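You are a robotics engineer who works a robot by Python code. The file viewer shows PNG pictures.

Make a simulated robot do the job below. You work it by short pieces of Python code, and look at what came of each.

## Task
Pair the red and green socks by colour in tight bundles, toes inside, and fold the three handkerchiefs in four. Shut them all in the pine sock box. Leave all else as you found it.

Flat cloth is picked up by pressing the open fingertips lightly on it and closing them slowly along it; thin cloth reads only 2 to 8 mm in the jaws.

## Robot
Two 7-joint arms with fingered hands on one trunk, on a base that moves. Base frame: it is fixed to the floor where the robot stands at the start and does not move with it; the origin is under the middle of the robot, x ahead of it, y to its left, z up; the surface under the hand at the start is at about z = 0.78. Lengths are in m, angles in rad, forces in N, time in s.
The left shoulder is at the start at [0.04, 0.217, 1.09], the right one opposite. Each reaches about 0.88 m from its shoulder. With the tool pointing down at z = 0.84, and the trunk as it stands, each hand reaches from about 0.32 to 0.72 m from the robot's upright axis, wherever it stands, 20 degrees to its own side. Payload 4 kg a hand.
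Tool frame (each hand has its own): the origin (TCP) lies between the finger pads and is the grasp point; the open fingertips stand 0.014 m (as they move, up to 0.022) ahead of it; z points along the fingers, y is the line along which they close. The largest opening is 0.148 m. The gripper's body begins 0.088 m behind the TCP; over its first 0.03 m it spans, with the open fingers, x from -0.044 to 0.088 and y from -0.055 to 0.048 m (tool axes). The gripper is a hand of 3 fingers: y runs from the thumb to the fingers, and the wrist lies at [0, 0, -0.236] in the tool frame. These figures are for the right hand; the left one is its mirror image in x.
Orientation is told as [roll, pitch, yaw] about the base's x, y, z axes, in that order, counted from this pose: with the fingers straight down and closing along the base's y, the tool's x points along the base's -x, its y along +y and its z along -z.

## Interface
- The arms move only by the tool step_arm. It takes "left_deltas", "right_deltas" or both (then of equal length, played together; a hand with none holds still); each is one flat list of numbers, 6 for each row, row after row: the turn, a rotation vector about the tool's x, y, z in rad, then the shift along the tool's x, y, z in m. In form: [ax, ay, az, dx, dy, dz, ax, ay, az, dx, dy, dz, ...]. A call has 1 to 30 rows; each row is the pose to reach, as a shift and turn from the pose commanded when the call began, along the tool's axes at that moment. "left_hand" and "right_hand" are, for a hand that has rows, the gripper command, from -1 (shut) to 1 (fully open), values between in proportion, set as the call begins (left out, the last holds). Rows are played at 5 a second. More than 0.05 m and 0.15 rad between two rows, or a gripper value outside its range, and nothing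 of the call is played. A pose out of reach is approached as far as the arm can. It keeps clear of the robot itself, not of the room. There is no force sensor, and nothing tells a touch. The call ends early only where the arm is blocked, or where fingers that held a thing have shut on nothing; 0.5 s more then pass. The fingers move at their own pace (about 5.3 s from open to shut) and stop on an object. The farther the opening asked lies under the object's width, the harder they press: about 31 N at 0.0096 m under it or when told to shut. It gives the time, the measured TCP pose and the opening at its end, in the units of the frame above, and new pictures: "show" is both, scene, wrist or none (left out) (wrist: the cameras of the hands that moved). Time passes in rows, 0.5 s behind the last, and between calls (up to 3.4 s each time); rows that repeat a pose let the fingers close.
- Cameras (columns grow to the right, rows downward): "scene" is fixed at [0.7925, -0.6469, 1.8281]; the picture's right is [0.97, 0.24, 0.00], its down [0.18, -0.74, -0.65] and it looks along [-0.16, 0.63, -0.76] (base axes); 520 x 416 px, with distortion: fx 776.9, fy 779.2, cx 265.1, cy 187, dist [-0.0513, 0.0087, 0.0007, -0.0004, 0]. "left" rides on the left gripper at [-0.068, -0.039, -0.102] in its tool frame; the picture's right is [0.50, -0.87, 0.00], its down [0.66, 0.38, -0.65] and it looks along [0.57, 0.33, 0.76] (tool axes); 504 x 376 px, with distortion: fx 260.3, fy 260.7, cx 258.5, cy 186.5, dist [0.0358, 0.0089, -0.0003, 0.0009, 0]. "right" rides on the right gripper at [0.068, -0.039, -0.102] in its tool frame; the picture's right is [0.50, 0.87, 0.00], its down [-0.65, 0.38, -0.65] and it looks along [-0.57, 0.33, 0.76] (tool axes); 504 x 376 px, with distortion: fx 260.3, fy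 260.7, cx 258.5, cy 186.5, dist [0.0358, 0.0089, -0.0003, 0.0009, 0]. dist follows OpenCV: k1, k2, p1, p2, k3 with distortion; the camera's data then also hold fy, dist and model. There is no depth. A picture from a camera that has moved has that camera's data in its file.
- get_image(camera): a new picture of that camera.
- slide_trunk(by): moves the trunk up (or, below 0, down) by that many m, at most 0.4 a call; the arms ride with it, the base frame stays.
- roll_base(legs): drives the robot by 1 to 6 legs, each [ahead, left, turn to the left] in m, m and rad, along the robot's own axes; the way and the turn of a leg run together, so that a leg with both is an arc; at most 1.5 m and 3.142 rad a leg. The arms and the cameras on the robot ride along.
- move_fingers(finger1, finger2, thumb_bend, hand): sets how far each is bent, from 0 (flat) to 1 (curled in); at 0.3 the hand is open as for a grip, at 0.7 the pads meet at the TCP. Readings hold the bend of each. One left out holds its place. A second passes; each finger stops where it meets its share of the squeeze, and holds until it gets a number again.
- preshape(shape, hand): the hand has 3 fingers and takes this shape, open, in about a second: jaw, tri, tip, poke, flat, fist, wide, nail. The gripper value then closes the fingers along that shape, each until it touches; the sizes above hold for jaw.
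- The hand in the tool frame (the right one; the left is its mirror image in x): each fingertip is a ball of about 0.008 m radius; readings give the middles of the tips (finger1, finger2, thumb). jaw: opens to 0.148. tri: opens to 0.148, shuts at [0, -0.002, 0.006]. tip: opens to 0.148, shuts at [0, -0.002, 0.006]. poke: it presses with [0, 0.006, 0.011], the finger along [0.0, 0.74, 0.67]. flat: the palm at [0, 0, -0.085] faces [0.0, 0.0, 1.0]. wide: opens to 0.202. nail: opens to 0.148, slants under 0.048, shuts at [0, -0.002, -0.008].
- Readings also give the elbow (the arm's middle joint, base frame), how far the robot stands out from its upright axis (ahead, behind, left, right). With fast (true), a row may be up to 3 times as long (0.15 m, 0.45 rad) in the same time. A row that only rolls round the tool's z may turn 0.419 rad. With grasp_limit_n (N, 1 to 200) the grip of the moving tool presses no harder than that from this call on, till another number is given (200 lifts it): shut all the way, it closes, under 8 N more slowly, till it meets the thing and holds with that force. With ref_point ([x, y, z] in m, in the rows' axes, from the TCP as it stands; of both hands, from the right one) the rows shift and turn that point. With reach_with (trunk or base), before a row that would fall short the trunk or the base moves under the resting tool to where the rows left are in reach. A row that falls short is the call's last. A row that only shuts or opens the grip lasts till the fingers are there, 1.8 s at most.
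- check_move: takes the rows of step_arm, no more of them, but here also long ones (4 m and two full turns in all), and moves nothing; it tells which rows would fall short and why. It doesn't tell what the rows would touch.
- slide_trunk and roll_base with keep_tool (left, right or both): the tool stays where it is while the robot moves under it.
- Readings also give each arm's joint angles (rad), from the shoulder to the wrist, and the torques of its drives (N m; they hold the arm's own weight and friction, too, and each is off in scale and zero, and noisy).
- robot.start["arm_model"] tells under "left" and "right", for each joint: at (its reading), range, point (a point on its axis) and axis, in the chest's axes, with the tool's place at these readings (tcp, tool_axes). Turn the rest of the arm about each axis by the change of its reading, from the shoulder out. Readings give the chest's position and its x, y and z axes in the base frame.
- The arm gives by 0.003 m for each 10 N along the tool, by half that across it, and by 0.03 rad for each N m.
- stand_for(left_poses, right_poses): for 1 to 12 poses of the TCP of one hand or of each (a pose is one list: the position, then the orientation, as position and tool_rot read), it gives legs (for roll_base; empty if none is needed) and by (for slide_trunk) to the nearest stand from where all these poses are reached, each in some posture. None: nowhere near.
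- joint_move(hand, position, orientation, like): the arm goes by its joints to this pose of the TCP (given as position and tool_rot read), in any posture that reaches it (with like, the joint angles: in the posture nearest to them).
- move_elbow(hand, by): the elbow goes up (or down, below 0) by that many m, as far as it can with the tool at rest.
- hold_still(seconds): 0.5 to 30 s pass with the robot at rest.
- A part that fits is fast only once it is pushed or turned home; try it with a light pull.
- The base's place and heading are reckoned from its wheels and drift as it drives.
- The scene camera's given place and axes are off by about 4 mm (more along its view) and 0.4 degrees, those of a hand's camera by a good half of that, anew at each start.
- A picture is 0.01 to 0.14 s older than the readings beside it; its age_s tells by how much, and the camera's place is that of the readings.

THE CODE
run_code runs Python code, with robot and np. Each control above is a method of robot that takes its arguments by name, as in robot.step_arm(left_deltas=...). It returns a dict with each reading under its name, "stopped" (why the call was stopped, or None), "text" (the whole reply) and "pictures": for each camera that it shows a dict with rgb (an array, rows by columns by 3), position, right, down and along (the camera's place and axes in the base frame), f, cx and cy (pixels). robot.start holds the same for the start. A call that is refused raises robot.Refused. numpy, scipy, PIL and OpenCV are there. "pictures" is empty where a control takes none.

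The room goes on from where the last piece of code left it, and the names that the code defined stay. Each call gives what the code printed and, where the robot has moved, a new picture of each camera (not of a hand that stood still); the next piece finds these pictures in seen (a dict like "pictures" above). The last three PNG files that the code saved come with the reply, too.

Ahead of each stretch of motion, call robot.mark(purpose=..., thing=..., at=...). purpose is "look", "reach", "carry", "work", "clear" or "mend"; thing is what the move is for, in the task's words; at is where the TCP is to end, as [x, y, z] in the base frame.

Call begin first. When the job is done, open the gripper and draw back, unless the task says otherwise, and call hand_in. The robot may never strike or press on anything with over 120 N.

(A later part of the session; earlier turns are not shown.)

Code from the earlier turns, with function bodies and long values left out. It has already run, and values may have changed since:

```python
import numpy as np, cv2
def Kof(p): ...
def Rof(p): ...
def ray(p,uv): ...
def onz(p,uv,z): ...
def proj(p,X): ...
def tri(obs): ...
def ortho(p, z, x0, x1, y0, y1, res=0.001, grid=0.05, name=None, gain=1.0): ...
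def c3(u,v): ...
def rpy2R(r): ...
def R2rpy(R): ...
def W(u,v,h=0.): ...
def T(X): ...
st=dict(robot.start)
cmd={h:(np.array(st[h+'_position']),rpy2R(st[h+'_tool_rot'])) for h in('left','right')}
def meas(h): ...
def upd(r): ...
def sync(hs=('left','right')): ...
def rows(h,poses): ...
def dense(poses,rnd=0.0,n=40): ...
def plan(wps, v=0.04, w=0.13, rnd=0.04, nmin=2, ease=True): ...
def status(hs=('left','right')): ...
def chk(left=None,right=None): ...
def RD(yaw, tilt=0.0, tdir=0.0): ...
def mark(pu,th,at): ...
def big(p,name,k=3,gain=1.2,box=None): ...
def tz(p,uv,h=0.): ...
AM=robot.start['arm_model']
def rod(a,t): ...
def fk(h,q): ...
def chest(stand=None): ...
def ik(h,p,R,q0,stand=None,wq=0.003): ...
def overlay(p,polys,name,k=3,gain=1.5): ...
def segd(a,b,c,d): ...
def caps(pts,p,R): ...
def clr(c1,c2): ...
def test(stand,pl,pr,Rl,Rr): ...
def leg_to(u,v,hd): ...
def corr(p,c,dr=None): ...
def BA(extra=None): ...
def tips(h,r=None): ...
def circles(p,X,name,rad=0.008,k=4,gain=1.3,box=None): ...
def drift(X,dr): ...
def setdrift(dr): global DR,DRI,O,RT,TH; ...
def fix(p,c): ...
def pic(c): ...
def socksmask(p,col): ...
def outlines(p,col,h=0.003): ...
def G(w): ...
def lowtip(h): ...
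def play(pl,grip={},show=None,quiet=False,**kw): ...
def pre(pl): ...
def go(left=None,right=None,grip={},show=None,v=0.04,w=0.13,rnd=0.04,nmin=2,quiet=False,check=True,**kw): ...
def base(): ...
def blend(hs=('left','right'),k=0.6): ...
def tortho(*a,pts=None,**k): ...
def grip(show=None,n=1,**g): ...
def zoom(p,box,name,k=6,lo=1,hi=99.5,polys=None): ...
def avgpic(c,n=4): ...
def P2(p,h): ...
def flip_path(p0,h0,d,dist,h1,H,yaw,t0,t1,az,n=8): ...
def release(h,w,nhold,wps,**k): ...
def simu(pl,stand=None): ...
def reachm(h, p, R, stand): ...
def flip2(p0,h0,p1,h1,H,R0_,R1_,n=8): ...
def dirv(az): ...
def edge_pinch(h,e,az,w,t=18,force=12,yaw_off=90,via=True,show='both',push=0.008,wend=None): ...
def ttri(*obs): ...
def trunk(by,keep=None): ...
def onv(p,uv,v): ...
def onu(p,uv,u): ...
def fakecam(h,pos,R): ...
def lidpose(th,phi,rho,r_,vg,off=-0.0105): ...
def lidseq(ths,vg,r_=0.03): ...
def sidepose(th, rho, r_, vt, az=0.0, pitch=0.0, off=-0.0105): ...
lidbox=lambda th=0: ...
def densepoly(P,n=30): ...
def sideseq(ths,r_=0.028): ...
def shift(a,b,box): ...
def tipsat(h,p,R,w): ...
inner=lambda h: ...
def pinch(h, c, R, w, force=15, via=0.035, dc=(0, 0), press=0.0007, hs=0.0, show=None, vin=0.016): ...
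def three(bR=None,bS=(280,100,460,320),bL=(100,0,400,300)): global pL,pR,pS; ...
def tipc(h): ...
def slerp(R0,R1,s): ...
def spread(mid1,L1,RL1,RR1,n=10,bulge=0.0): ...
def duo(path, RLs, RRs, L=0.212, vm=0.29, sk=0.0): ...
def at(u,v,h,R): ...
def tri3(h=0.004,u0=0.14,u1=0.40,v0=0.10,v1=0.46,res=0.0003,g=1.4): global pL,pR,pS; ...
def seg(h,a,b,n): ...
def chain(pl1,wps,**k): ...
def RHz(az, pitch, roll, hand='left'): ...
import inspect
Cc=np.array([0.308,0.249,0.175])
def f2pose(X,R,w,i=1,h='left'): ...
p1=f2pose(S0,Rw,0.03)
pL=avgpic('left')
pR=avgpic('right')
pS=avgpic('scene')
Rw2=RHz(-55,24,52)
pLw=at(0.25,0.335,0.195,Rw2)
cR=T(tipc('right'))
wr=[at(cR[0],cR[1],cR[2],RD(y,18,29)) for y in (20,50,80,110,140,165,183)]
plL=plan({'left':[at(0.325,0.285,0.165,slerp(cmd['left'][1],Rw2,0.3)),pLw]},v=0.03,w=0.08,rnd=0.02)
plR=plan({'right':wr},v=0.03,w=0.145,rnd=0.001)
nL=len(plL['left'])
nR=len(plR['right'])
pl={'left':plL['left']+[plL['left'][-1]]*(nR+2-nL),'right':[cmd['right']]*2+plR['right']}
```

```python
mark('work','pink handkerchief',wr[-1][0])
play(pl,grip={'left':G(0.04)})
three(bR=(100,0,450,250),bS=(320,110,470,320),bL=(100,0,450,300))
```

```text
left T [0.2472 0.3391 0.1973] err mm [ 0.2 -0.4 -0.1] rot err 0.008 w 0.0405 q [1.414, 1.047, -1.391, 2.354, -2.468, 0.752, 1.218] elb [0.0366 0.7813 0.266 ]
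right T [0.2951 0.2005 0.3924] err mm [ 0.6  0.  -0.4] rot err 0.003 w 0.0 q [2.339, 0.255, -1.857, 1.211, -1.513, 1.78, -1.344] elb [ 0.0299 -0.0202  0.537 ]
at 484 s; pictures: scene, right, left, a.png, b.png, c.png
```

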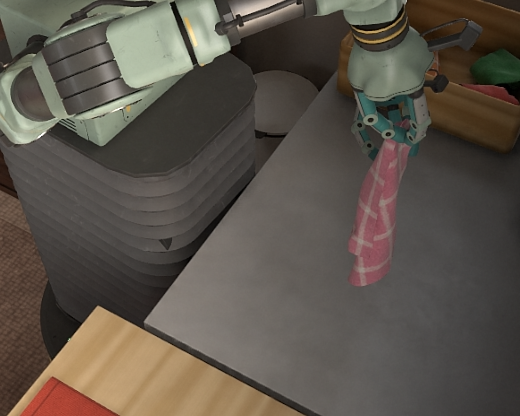

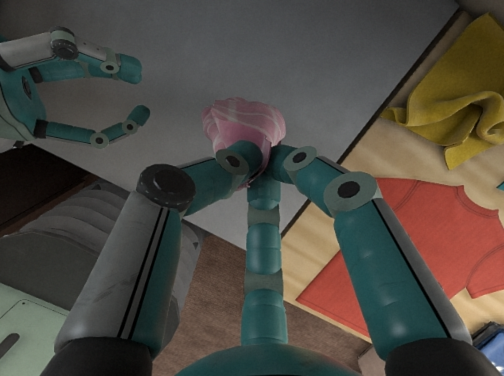

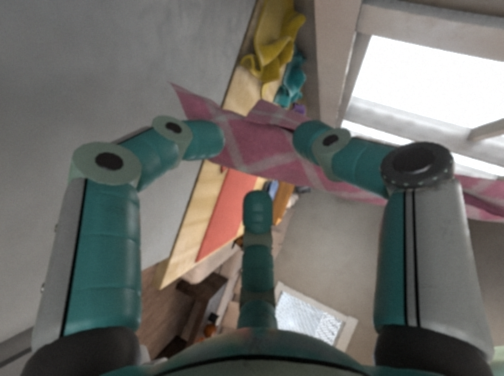

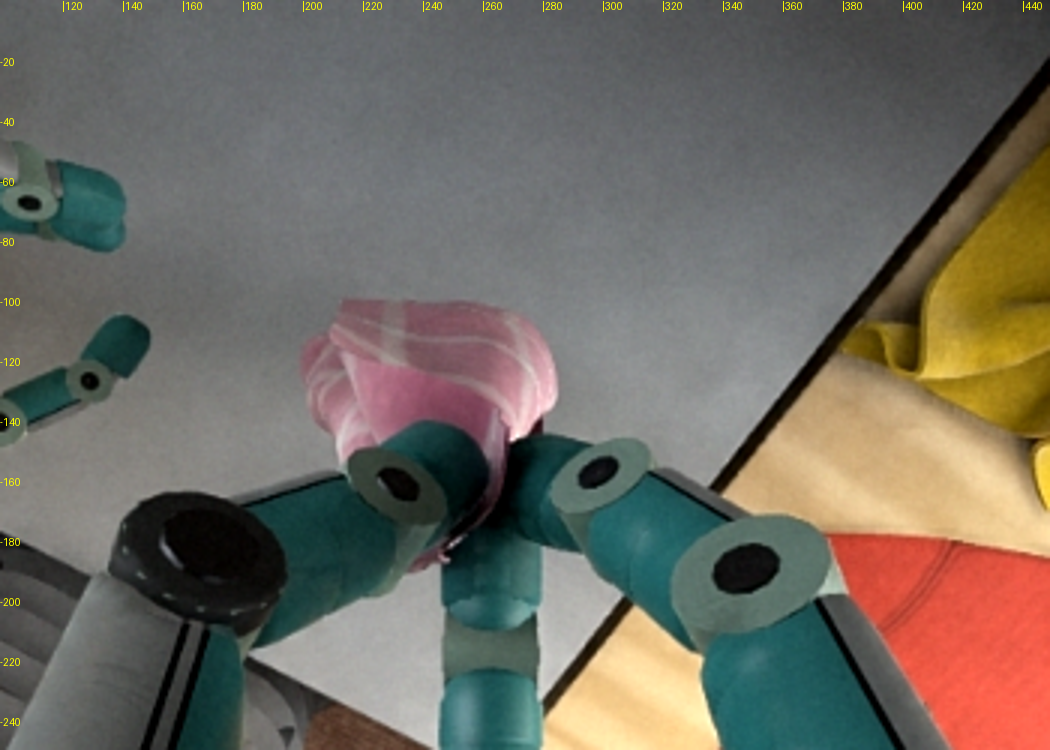

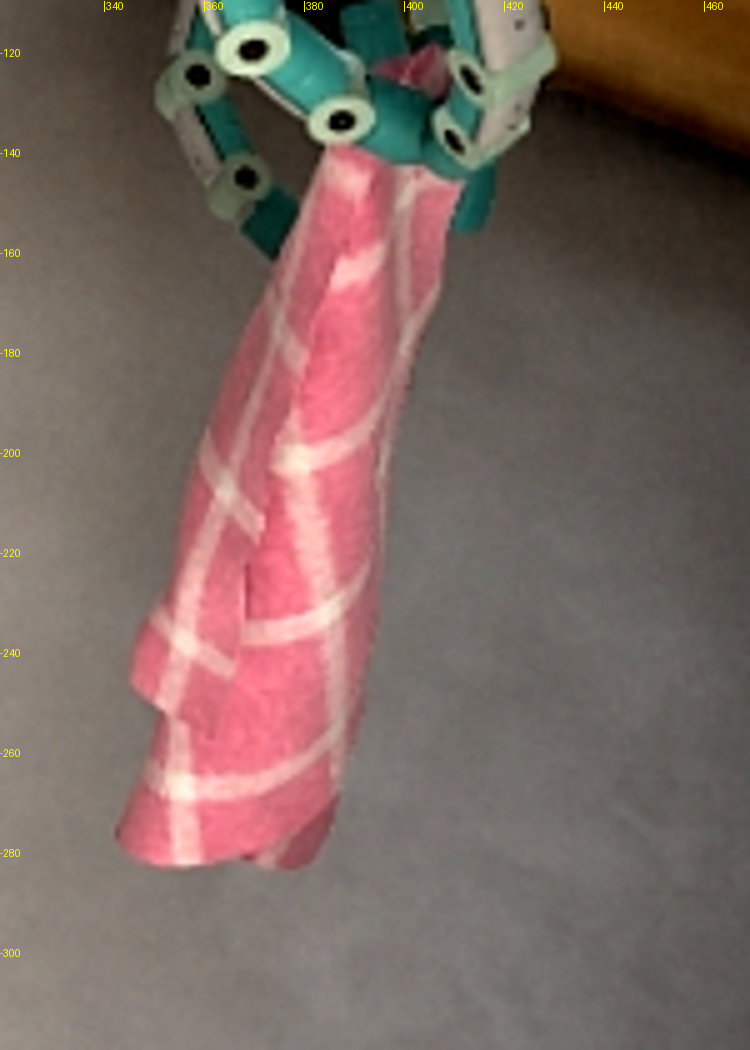

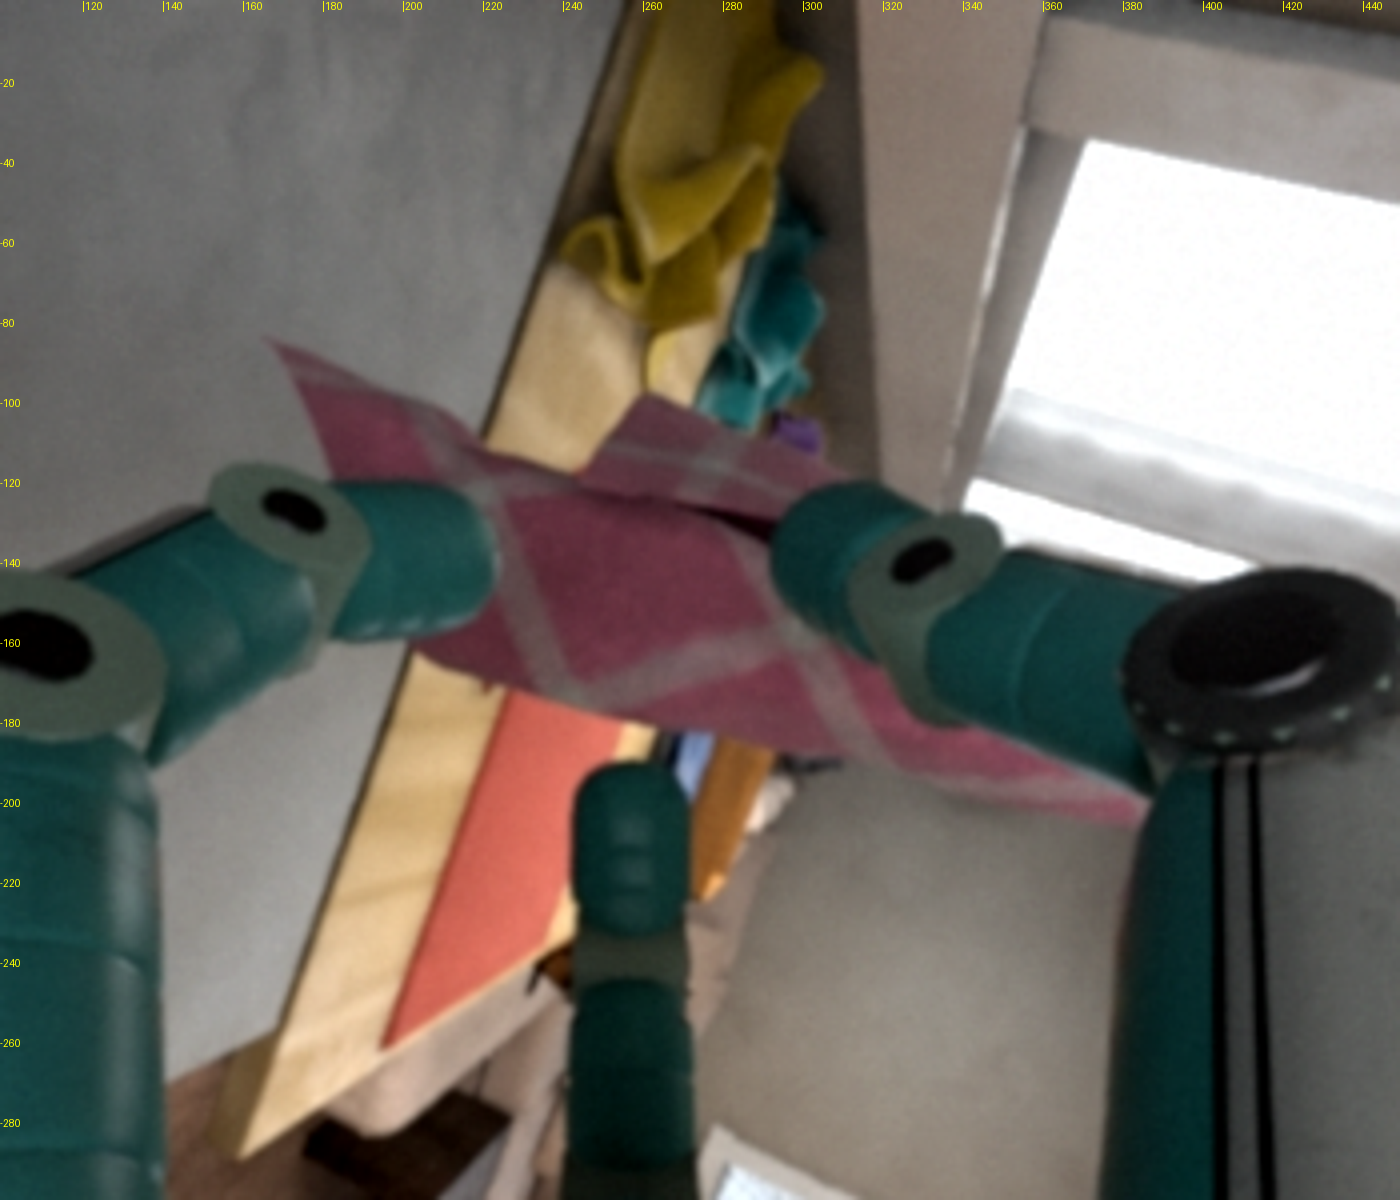

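```python
pL=avgpic('left');pR=avgpic('right');pS=avgpic('scene')
C2=ttri((pL,(261.5,97.5)),(pR,(213,99)))
print(proj(pS,W(*C2)),T(pL['position']),T(pR['position']))
zoom(pL,(150,70,330,200),'a.png',k=6,lo=2,hi=70)
zoom(pR,(185,85,300,165),'b.png',k=9)
tortho(pR,C2[2],0.22,0.38,0.12,0.28,0.0002,0.01,'c.png',1.3)
```

```text
[0.2907 0.26   0.1611] [array([-2.1, 12.8]), array([ 2. , -7.8])]
[398.0127 215.2627] [0.256  0.4642 0.2285] [0.3301 0.2287 0.5132]
at 494 s; pictures: a.png, b.png, c.png
```

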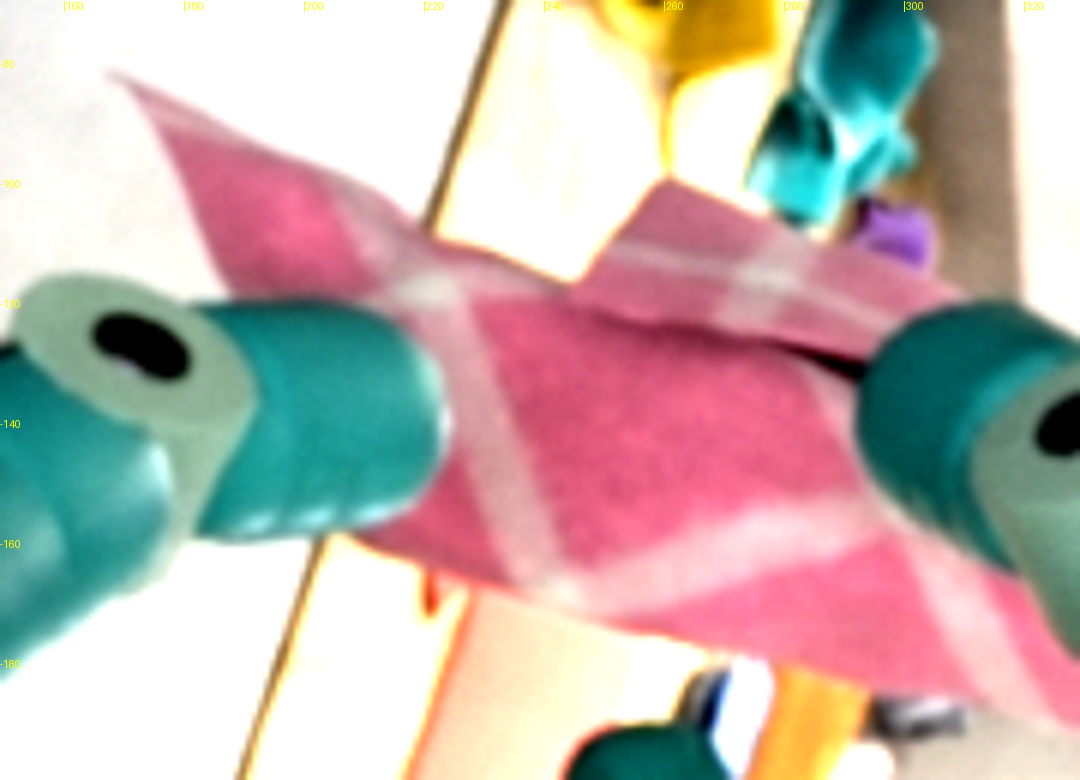

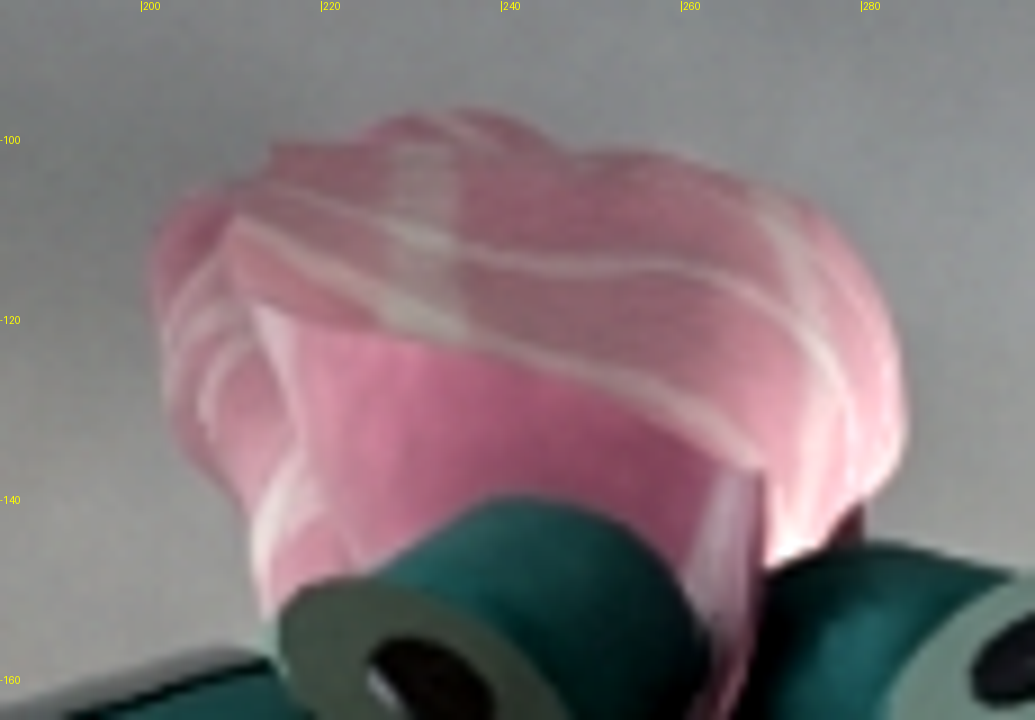

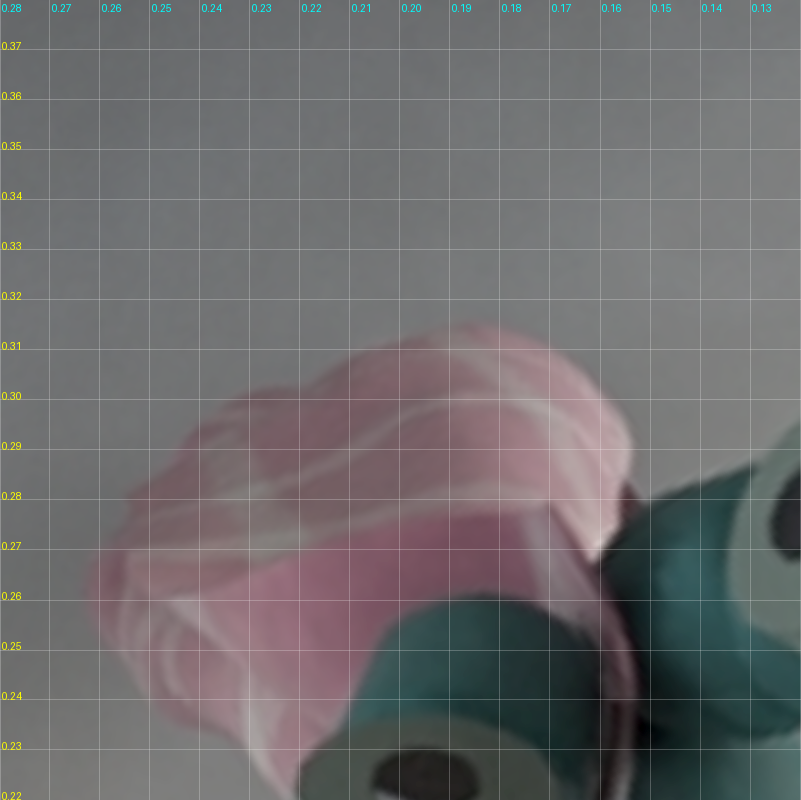

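```python
pL=pic('left');pR=pic('right');pS=pic('scene')
zoom(pL,(200,80,320,170),'a.png',k=9,lo=2,hi=60)
zoom(pR,(185,85,300,165),'b.png',k=9)
zoom(pS,(330,140,430,300),'c.png',k=6)
C2=ttri((pL,(244.5,120)),(pR,(214.5,100)))
```

```text
[0.2799 0.2563 0.1506] [array([-0. ,  0.3]), array([ 0.1, -0.2])]
at 494 s; pictures: a.png, b.png, c.png
```

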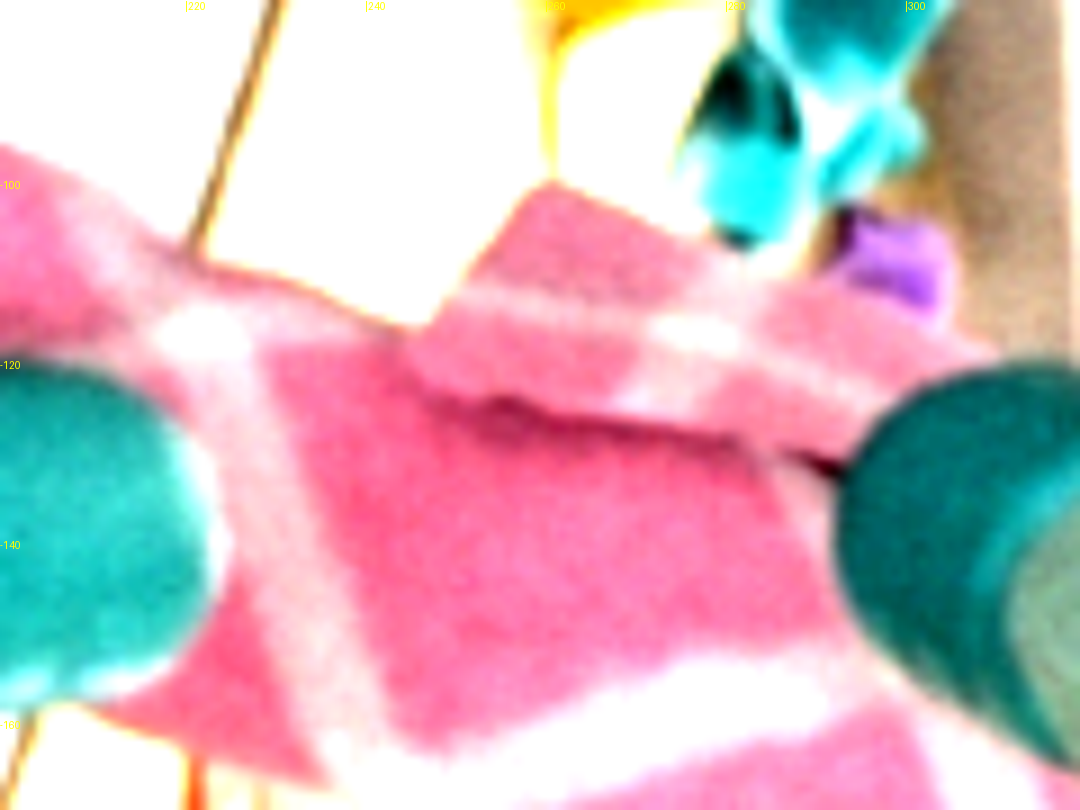

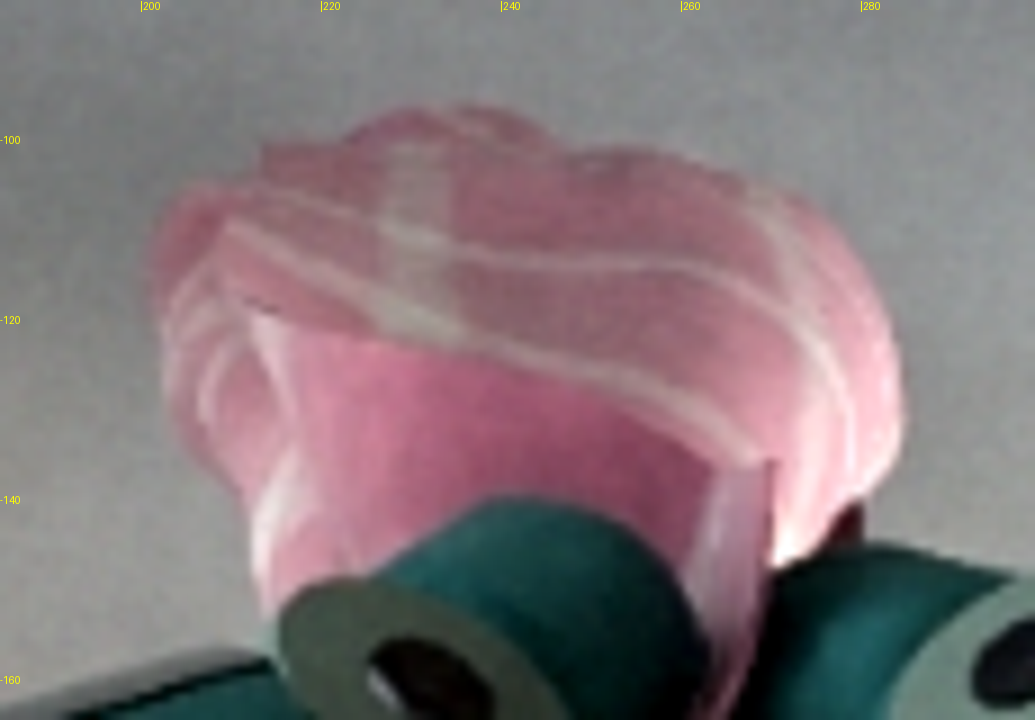

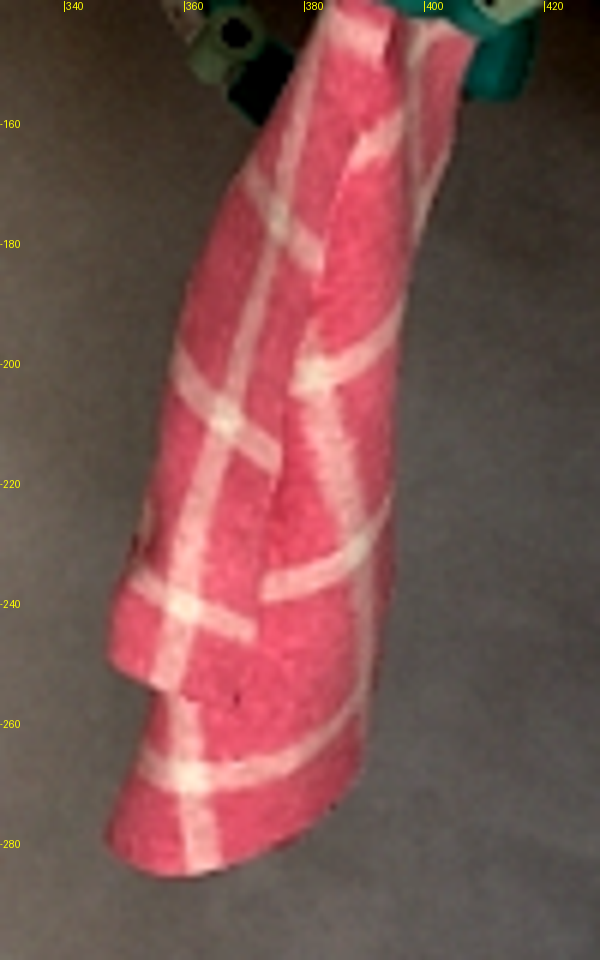

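```python
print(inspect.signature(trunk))
C2=np.array([0.280,0.256,0.151+0.08]);a2=np.array([0.574,-0.819,0]);n2=np.array([0.819,0.574,0])
Rw=RHz(-76,10,50)
print(T(tipsat('left',W(0,0,0),Rw,0.05)))
mark('reach','pink handkerchief',cmd['left'][0]+np.array([0,0,0.08]))
trunk(0.08,None)
status()
S1=C2+0.018*a2+0.014*n2;S1[2]=C2[2]-0.024
S2=S1-0.058*n2+np.array([0,0,0.004])
wl=[f2pose(S1-0.03*a2+0.01*n2,Rw,0.05),f2pose(S1,Rw,0.05),f2pose(S2,Rw,0.05)]
pl=plan({'left':wl},v=0.016,w=0.08,rnd=0.012);print(len(pl['left']),pre(pl));simu(pl)
q,e,pts=ik('left',*wl[1],np.array(st['left_joint angles']));print(q,e,T(pts))
```

```text
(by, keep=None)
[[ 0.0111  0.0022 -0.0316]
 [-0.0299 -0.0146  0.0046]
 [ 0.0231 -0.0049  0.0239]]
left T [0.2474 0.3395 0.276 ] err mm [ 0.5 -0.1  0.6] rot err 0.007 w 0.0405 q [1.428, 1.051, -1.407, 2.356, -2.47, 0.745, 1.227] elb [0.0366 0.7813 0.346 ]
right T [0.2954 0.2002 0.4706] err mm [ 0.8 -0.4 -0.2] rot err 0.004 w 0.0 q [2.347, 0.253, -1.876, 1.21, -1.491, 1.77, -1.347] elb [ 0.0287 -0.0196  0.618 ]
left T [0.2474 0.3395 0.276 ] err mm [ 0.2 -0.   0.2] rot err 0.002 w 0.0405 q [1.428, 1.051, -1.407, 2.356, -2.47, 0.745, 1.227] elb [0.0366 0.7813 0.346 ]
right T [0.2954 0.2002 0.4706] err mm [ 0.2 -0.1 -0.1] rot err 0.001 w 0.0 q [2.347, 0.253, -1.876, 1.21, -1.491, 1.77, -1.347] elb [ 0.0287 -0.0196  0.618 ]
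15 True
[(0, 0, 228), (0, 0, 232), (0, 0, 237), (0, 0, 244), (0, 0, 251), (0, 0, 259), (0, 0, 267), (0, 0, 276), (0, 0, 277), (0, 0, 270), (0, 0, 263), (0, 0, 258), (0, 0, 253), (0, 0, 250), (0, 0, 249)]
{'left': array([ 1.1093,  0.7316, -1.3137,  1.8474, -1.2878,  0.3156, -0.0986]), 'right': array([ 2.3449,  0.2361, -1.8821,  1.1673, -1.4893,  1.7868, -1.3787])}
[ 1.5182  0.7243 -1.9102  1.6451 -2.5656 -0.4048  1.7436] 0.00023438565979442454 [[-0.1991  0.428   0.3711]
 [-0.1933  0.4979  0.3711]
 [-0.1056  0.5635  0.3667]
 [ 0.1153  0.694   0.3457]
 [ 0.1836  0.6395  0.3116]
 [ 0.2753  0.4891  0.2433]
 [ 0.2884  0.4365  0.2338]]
at 496 s; pictures: scene, right, left
```

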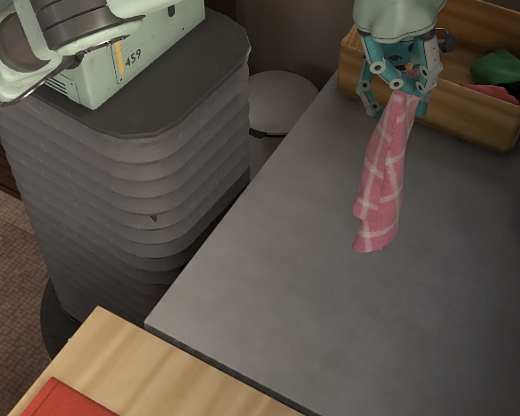

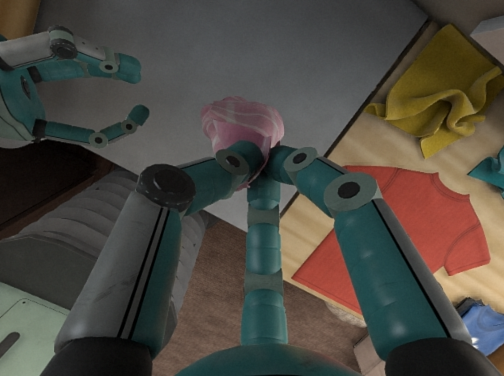

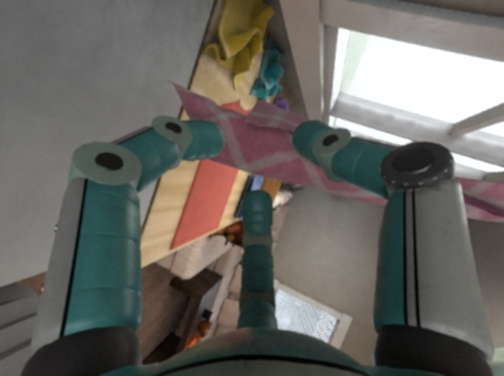

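```python
mark('reach','pink handkerchief',wl[-1][0])
play(pl,grip={'left':G(0.05)})
print(T(tips('left')))
three(bR=(130,40,330,200),bS=(300,70,450,290),bL=(100,20,420,300))
```

```text
left T [0.2847 0.2303 0.207 ] err mm [ 0.5 -0.4  0.6] rot err 0.002 w 0.0508 q [1.145, 0.744, -1.379, 1.862, -1.223, 0.257, -0.122] elb [0.09   0.6998 0.257 ]
[[0.2964 0.2323 0.175 ]
 [0.2541 0.2159 0.2112]
 [0.3074 0.2256 0.2311]]
at 501 s; pictures: scene, left, a.png, b.png, c.png
```

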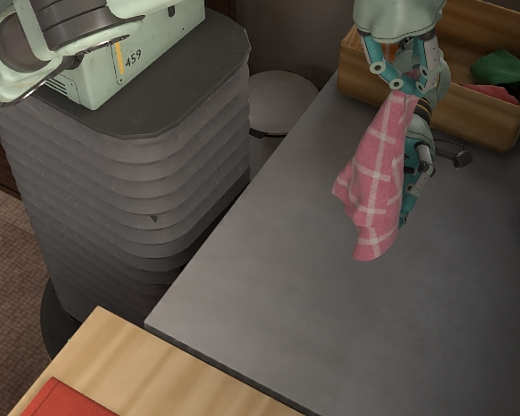

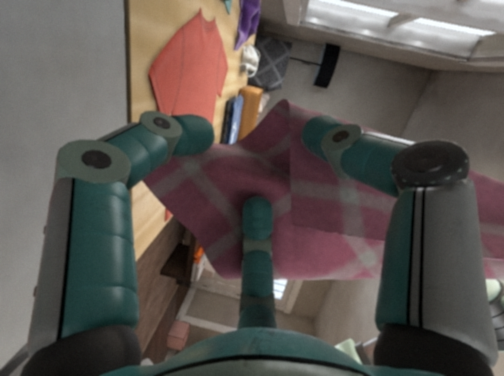

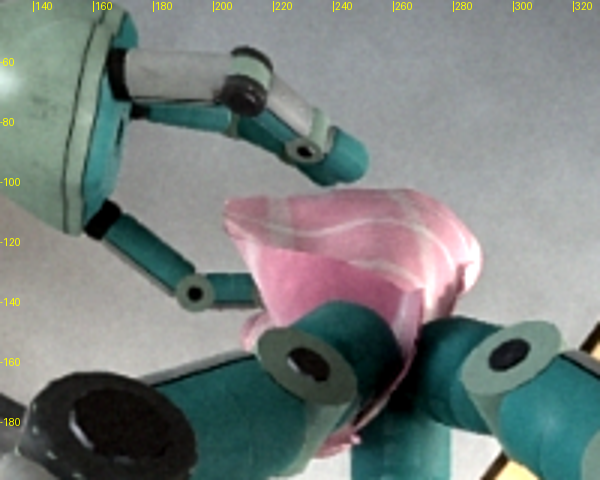

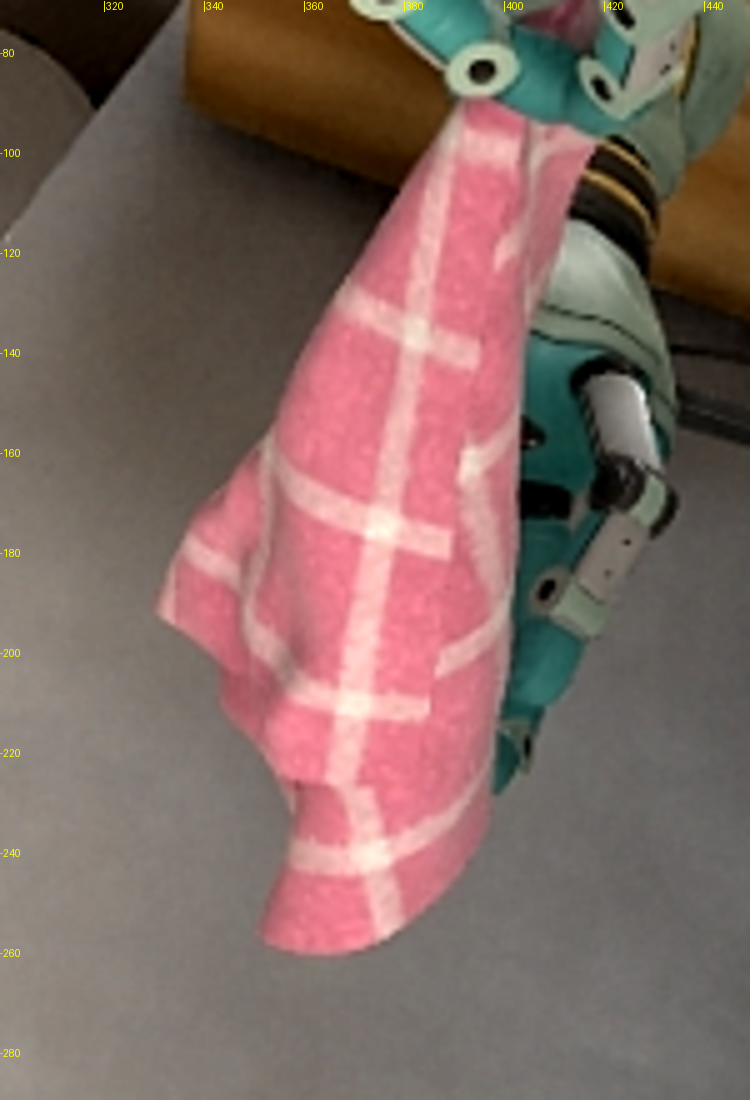

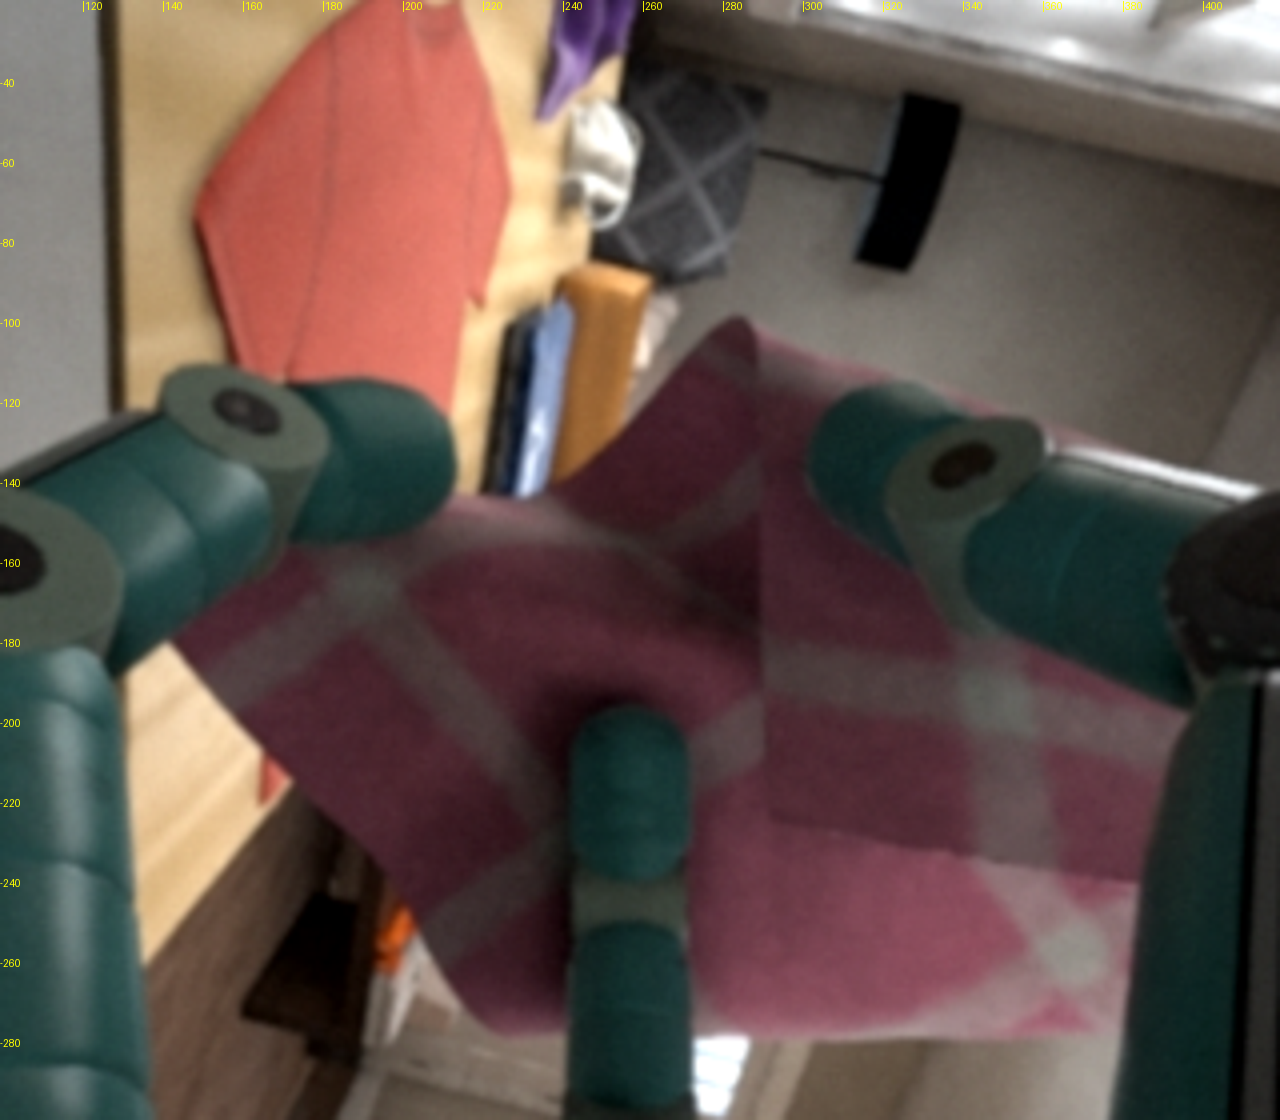

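```python
pL=pic('left');pR=pic('right')
zoom(pR,(180,80,300,165),'b.png',k=9)
zoom(pL,(260,150,400,260),'a.png',k=7)
C2=ttri((pL,(291.5,224)),(pR,(205,105)))
B2=ttri((pL,(289,110)),(pR,(262,102)))
E2=ttri((pL,(352,234)),(pR,(204,110)))
```

```text
[0.2726 0.2595 0.2279] [array([-0.5, 16.3]), array([ 4.6, -2.2])]
[0.3122 0.2002 0.2148] [array([-0.7,  3.2]), array([ 0.8, -1. ])]
[0.2717 0.2547 0.255 ] [array([ 0.4, 17.1]), array([ 5.3, -2.3])]
at 501 s; pictures: b.png, a.png
```

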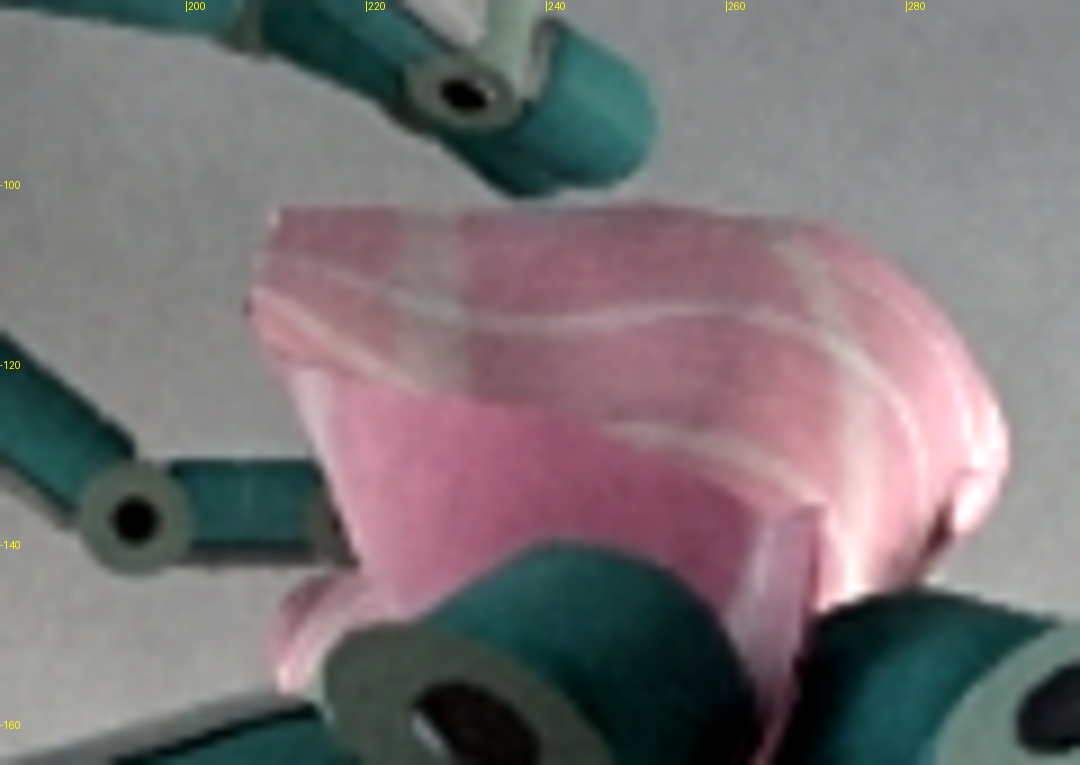

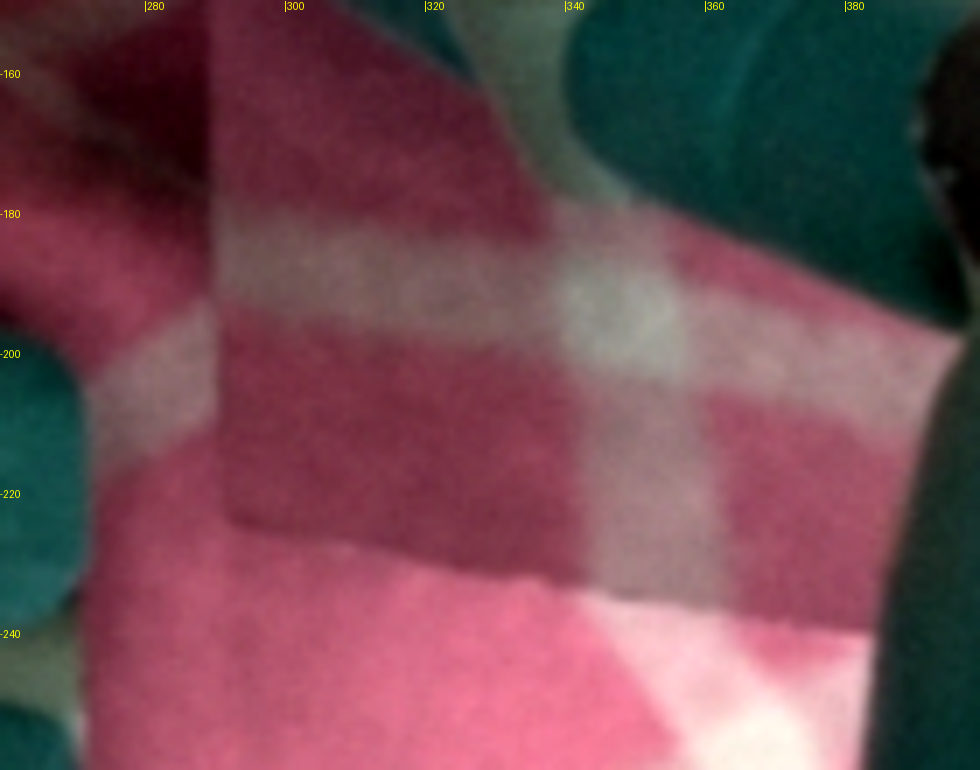

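```python
C2=ttri((pL,(291.5,224)),(pR,(210,102.5)))
X2=ttri((pL,(348,194)),(pR,(227,112)))
Bm=ttri((pL,(289.5,186)),(pR,(226,102.5)))
a2=(Bm-C2)/np.linalg.norm(Bm-C2);up=(X2-Bm)/np.linalg.norm(X2-Bm);print(a2,up,np.linalg.norm(Bm-C2),np.linalg.norm(X2-Bm))
tg=C2+0.018*a2+0.018*up;print(tg,T(tipc('left')))
```

```text
[0.2757 0.2576 0.2271] [array([-0.4,  7.2]), array([ 2., -1.])]
[0.2827 0.2319 0.253 ] [array([-0.9,  8.8]), array([ 2.9, -1.9])]
[0.2859 0.2408 0.2231] [array([-0.5,  4.1]), array([ 1.2, -0.8])]
[ 0.5083 -0.8382 -0.1975] [-0.1023 -0.283   0.9537] 0.020068390249311844 0.03126173819627224
[0.283  0.2374 0.2407] [0.2856 0.2248 0.2054]
at 501 s; pictures: none, as the robot has not moved
```

```python
pg=at(0.284,0.238,0.240,Rw)
mark('reach','pink handkerchief',pg[0])
go(left=[at(0.2855,0.229,0.225,Rw),pg],v=0.012,rnd=0.008,grip={'left':G(0.04)})
pL=pic('left');pR=pic('right')
zoom(pR,(150,60,300,165),'b.png',k=7)
zoom(pL,(150,80,400,280),'a.png',k=4,polys=[[tipc('left')]])
```

```text
left T [0.2826 0.2436 0.2418] err mm [-0.  -0.2  0.8] rot err 0.002 w 0.0408 q [1.234, 0.792, -1.4, 1.913, -1.225, 0.271, -0.044] elb [0.089 0.714 0.284]
at 502 s; pictures: scene, left, b.png, a.png
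```

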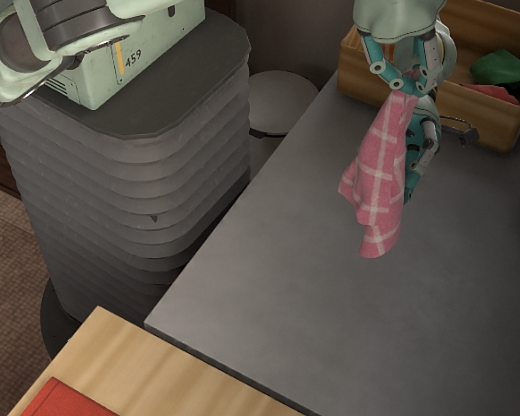

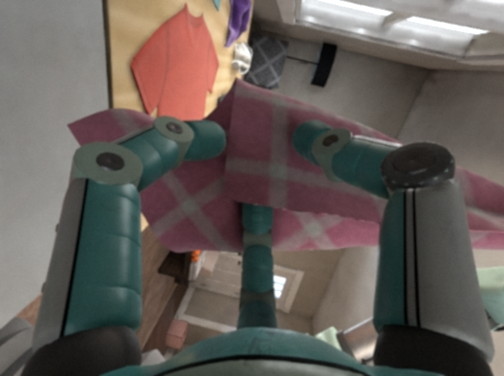

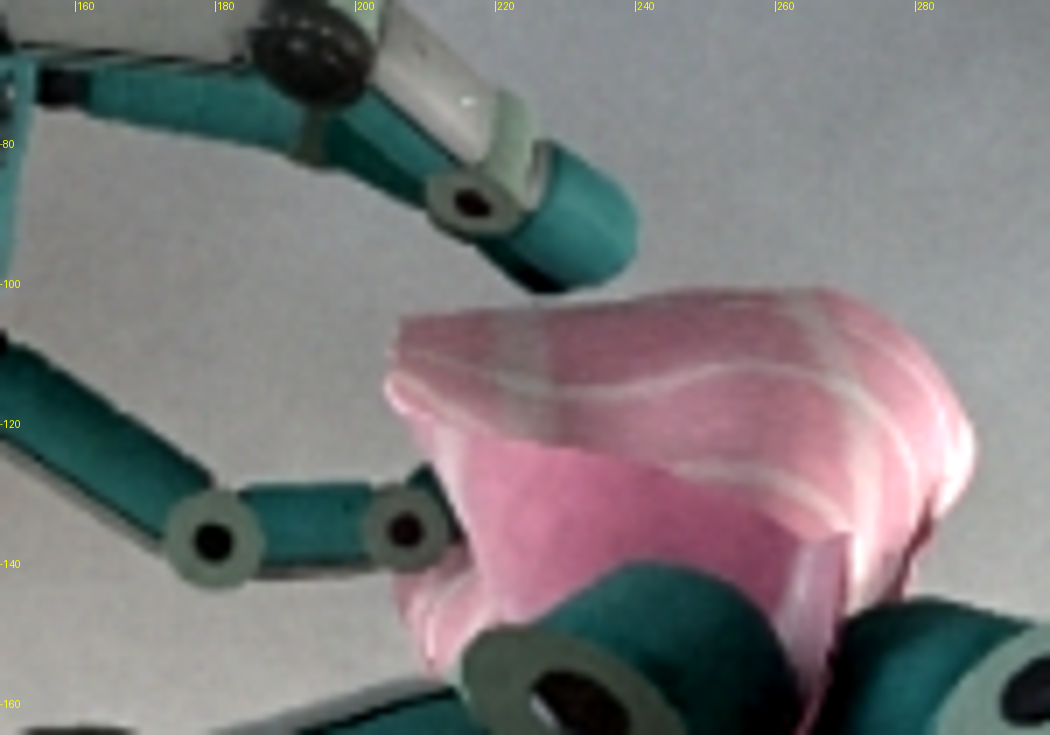

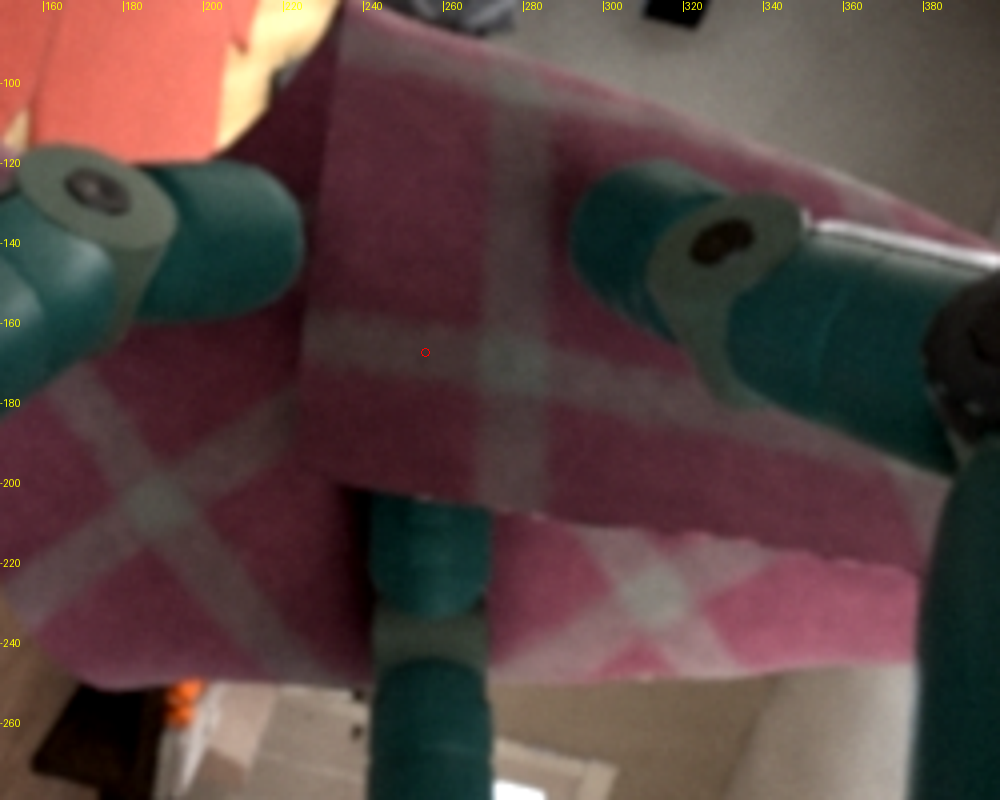

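```python
mark('work','pink handkerchief',cmd['left'][0])
play({'left':[cmd['left']]*2},grip={'left':-1},grasp_limit_n=15)
print(st['left_fingertips'])
pL=pic('left');pR=pic('right')
zoom(pR,(150,60,300,165),'b.png',k=7)
zoom(pL,(150,60,400,280),'a.png',k=4)
print(np.linalg.norm(tipc('left')-tipc('right')))
```

```text
left T [0.2825 0.2434 0.2417] err mm [-0.1 -0.3  0.7] rot err 0.002 w 0.0 q [1.234, 0.792, -1.4, 1.913, -1.225, 0.271, -0.044] elb [0.089 0.714 0.284]
[[-0.0063, 0.0034, 0.0066], [0.0081, 0.0062, 0.0085], [-0.0003, -0.005, 0.0073]]
0.22830591121103205
at 505 s; pictures: scene, left, b.png, a.png
```

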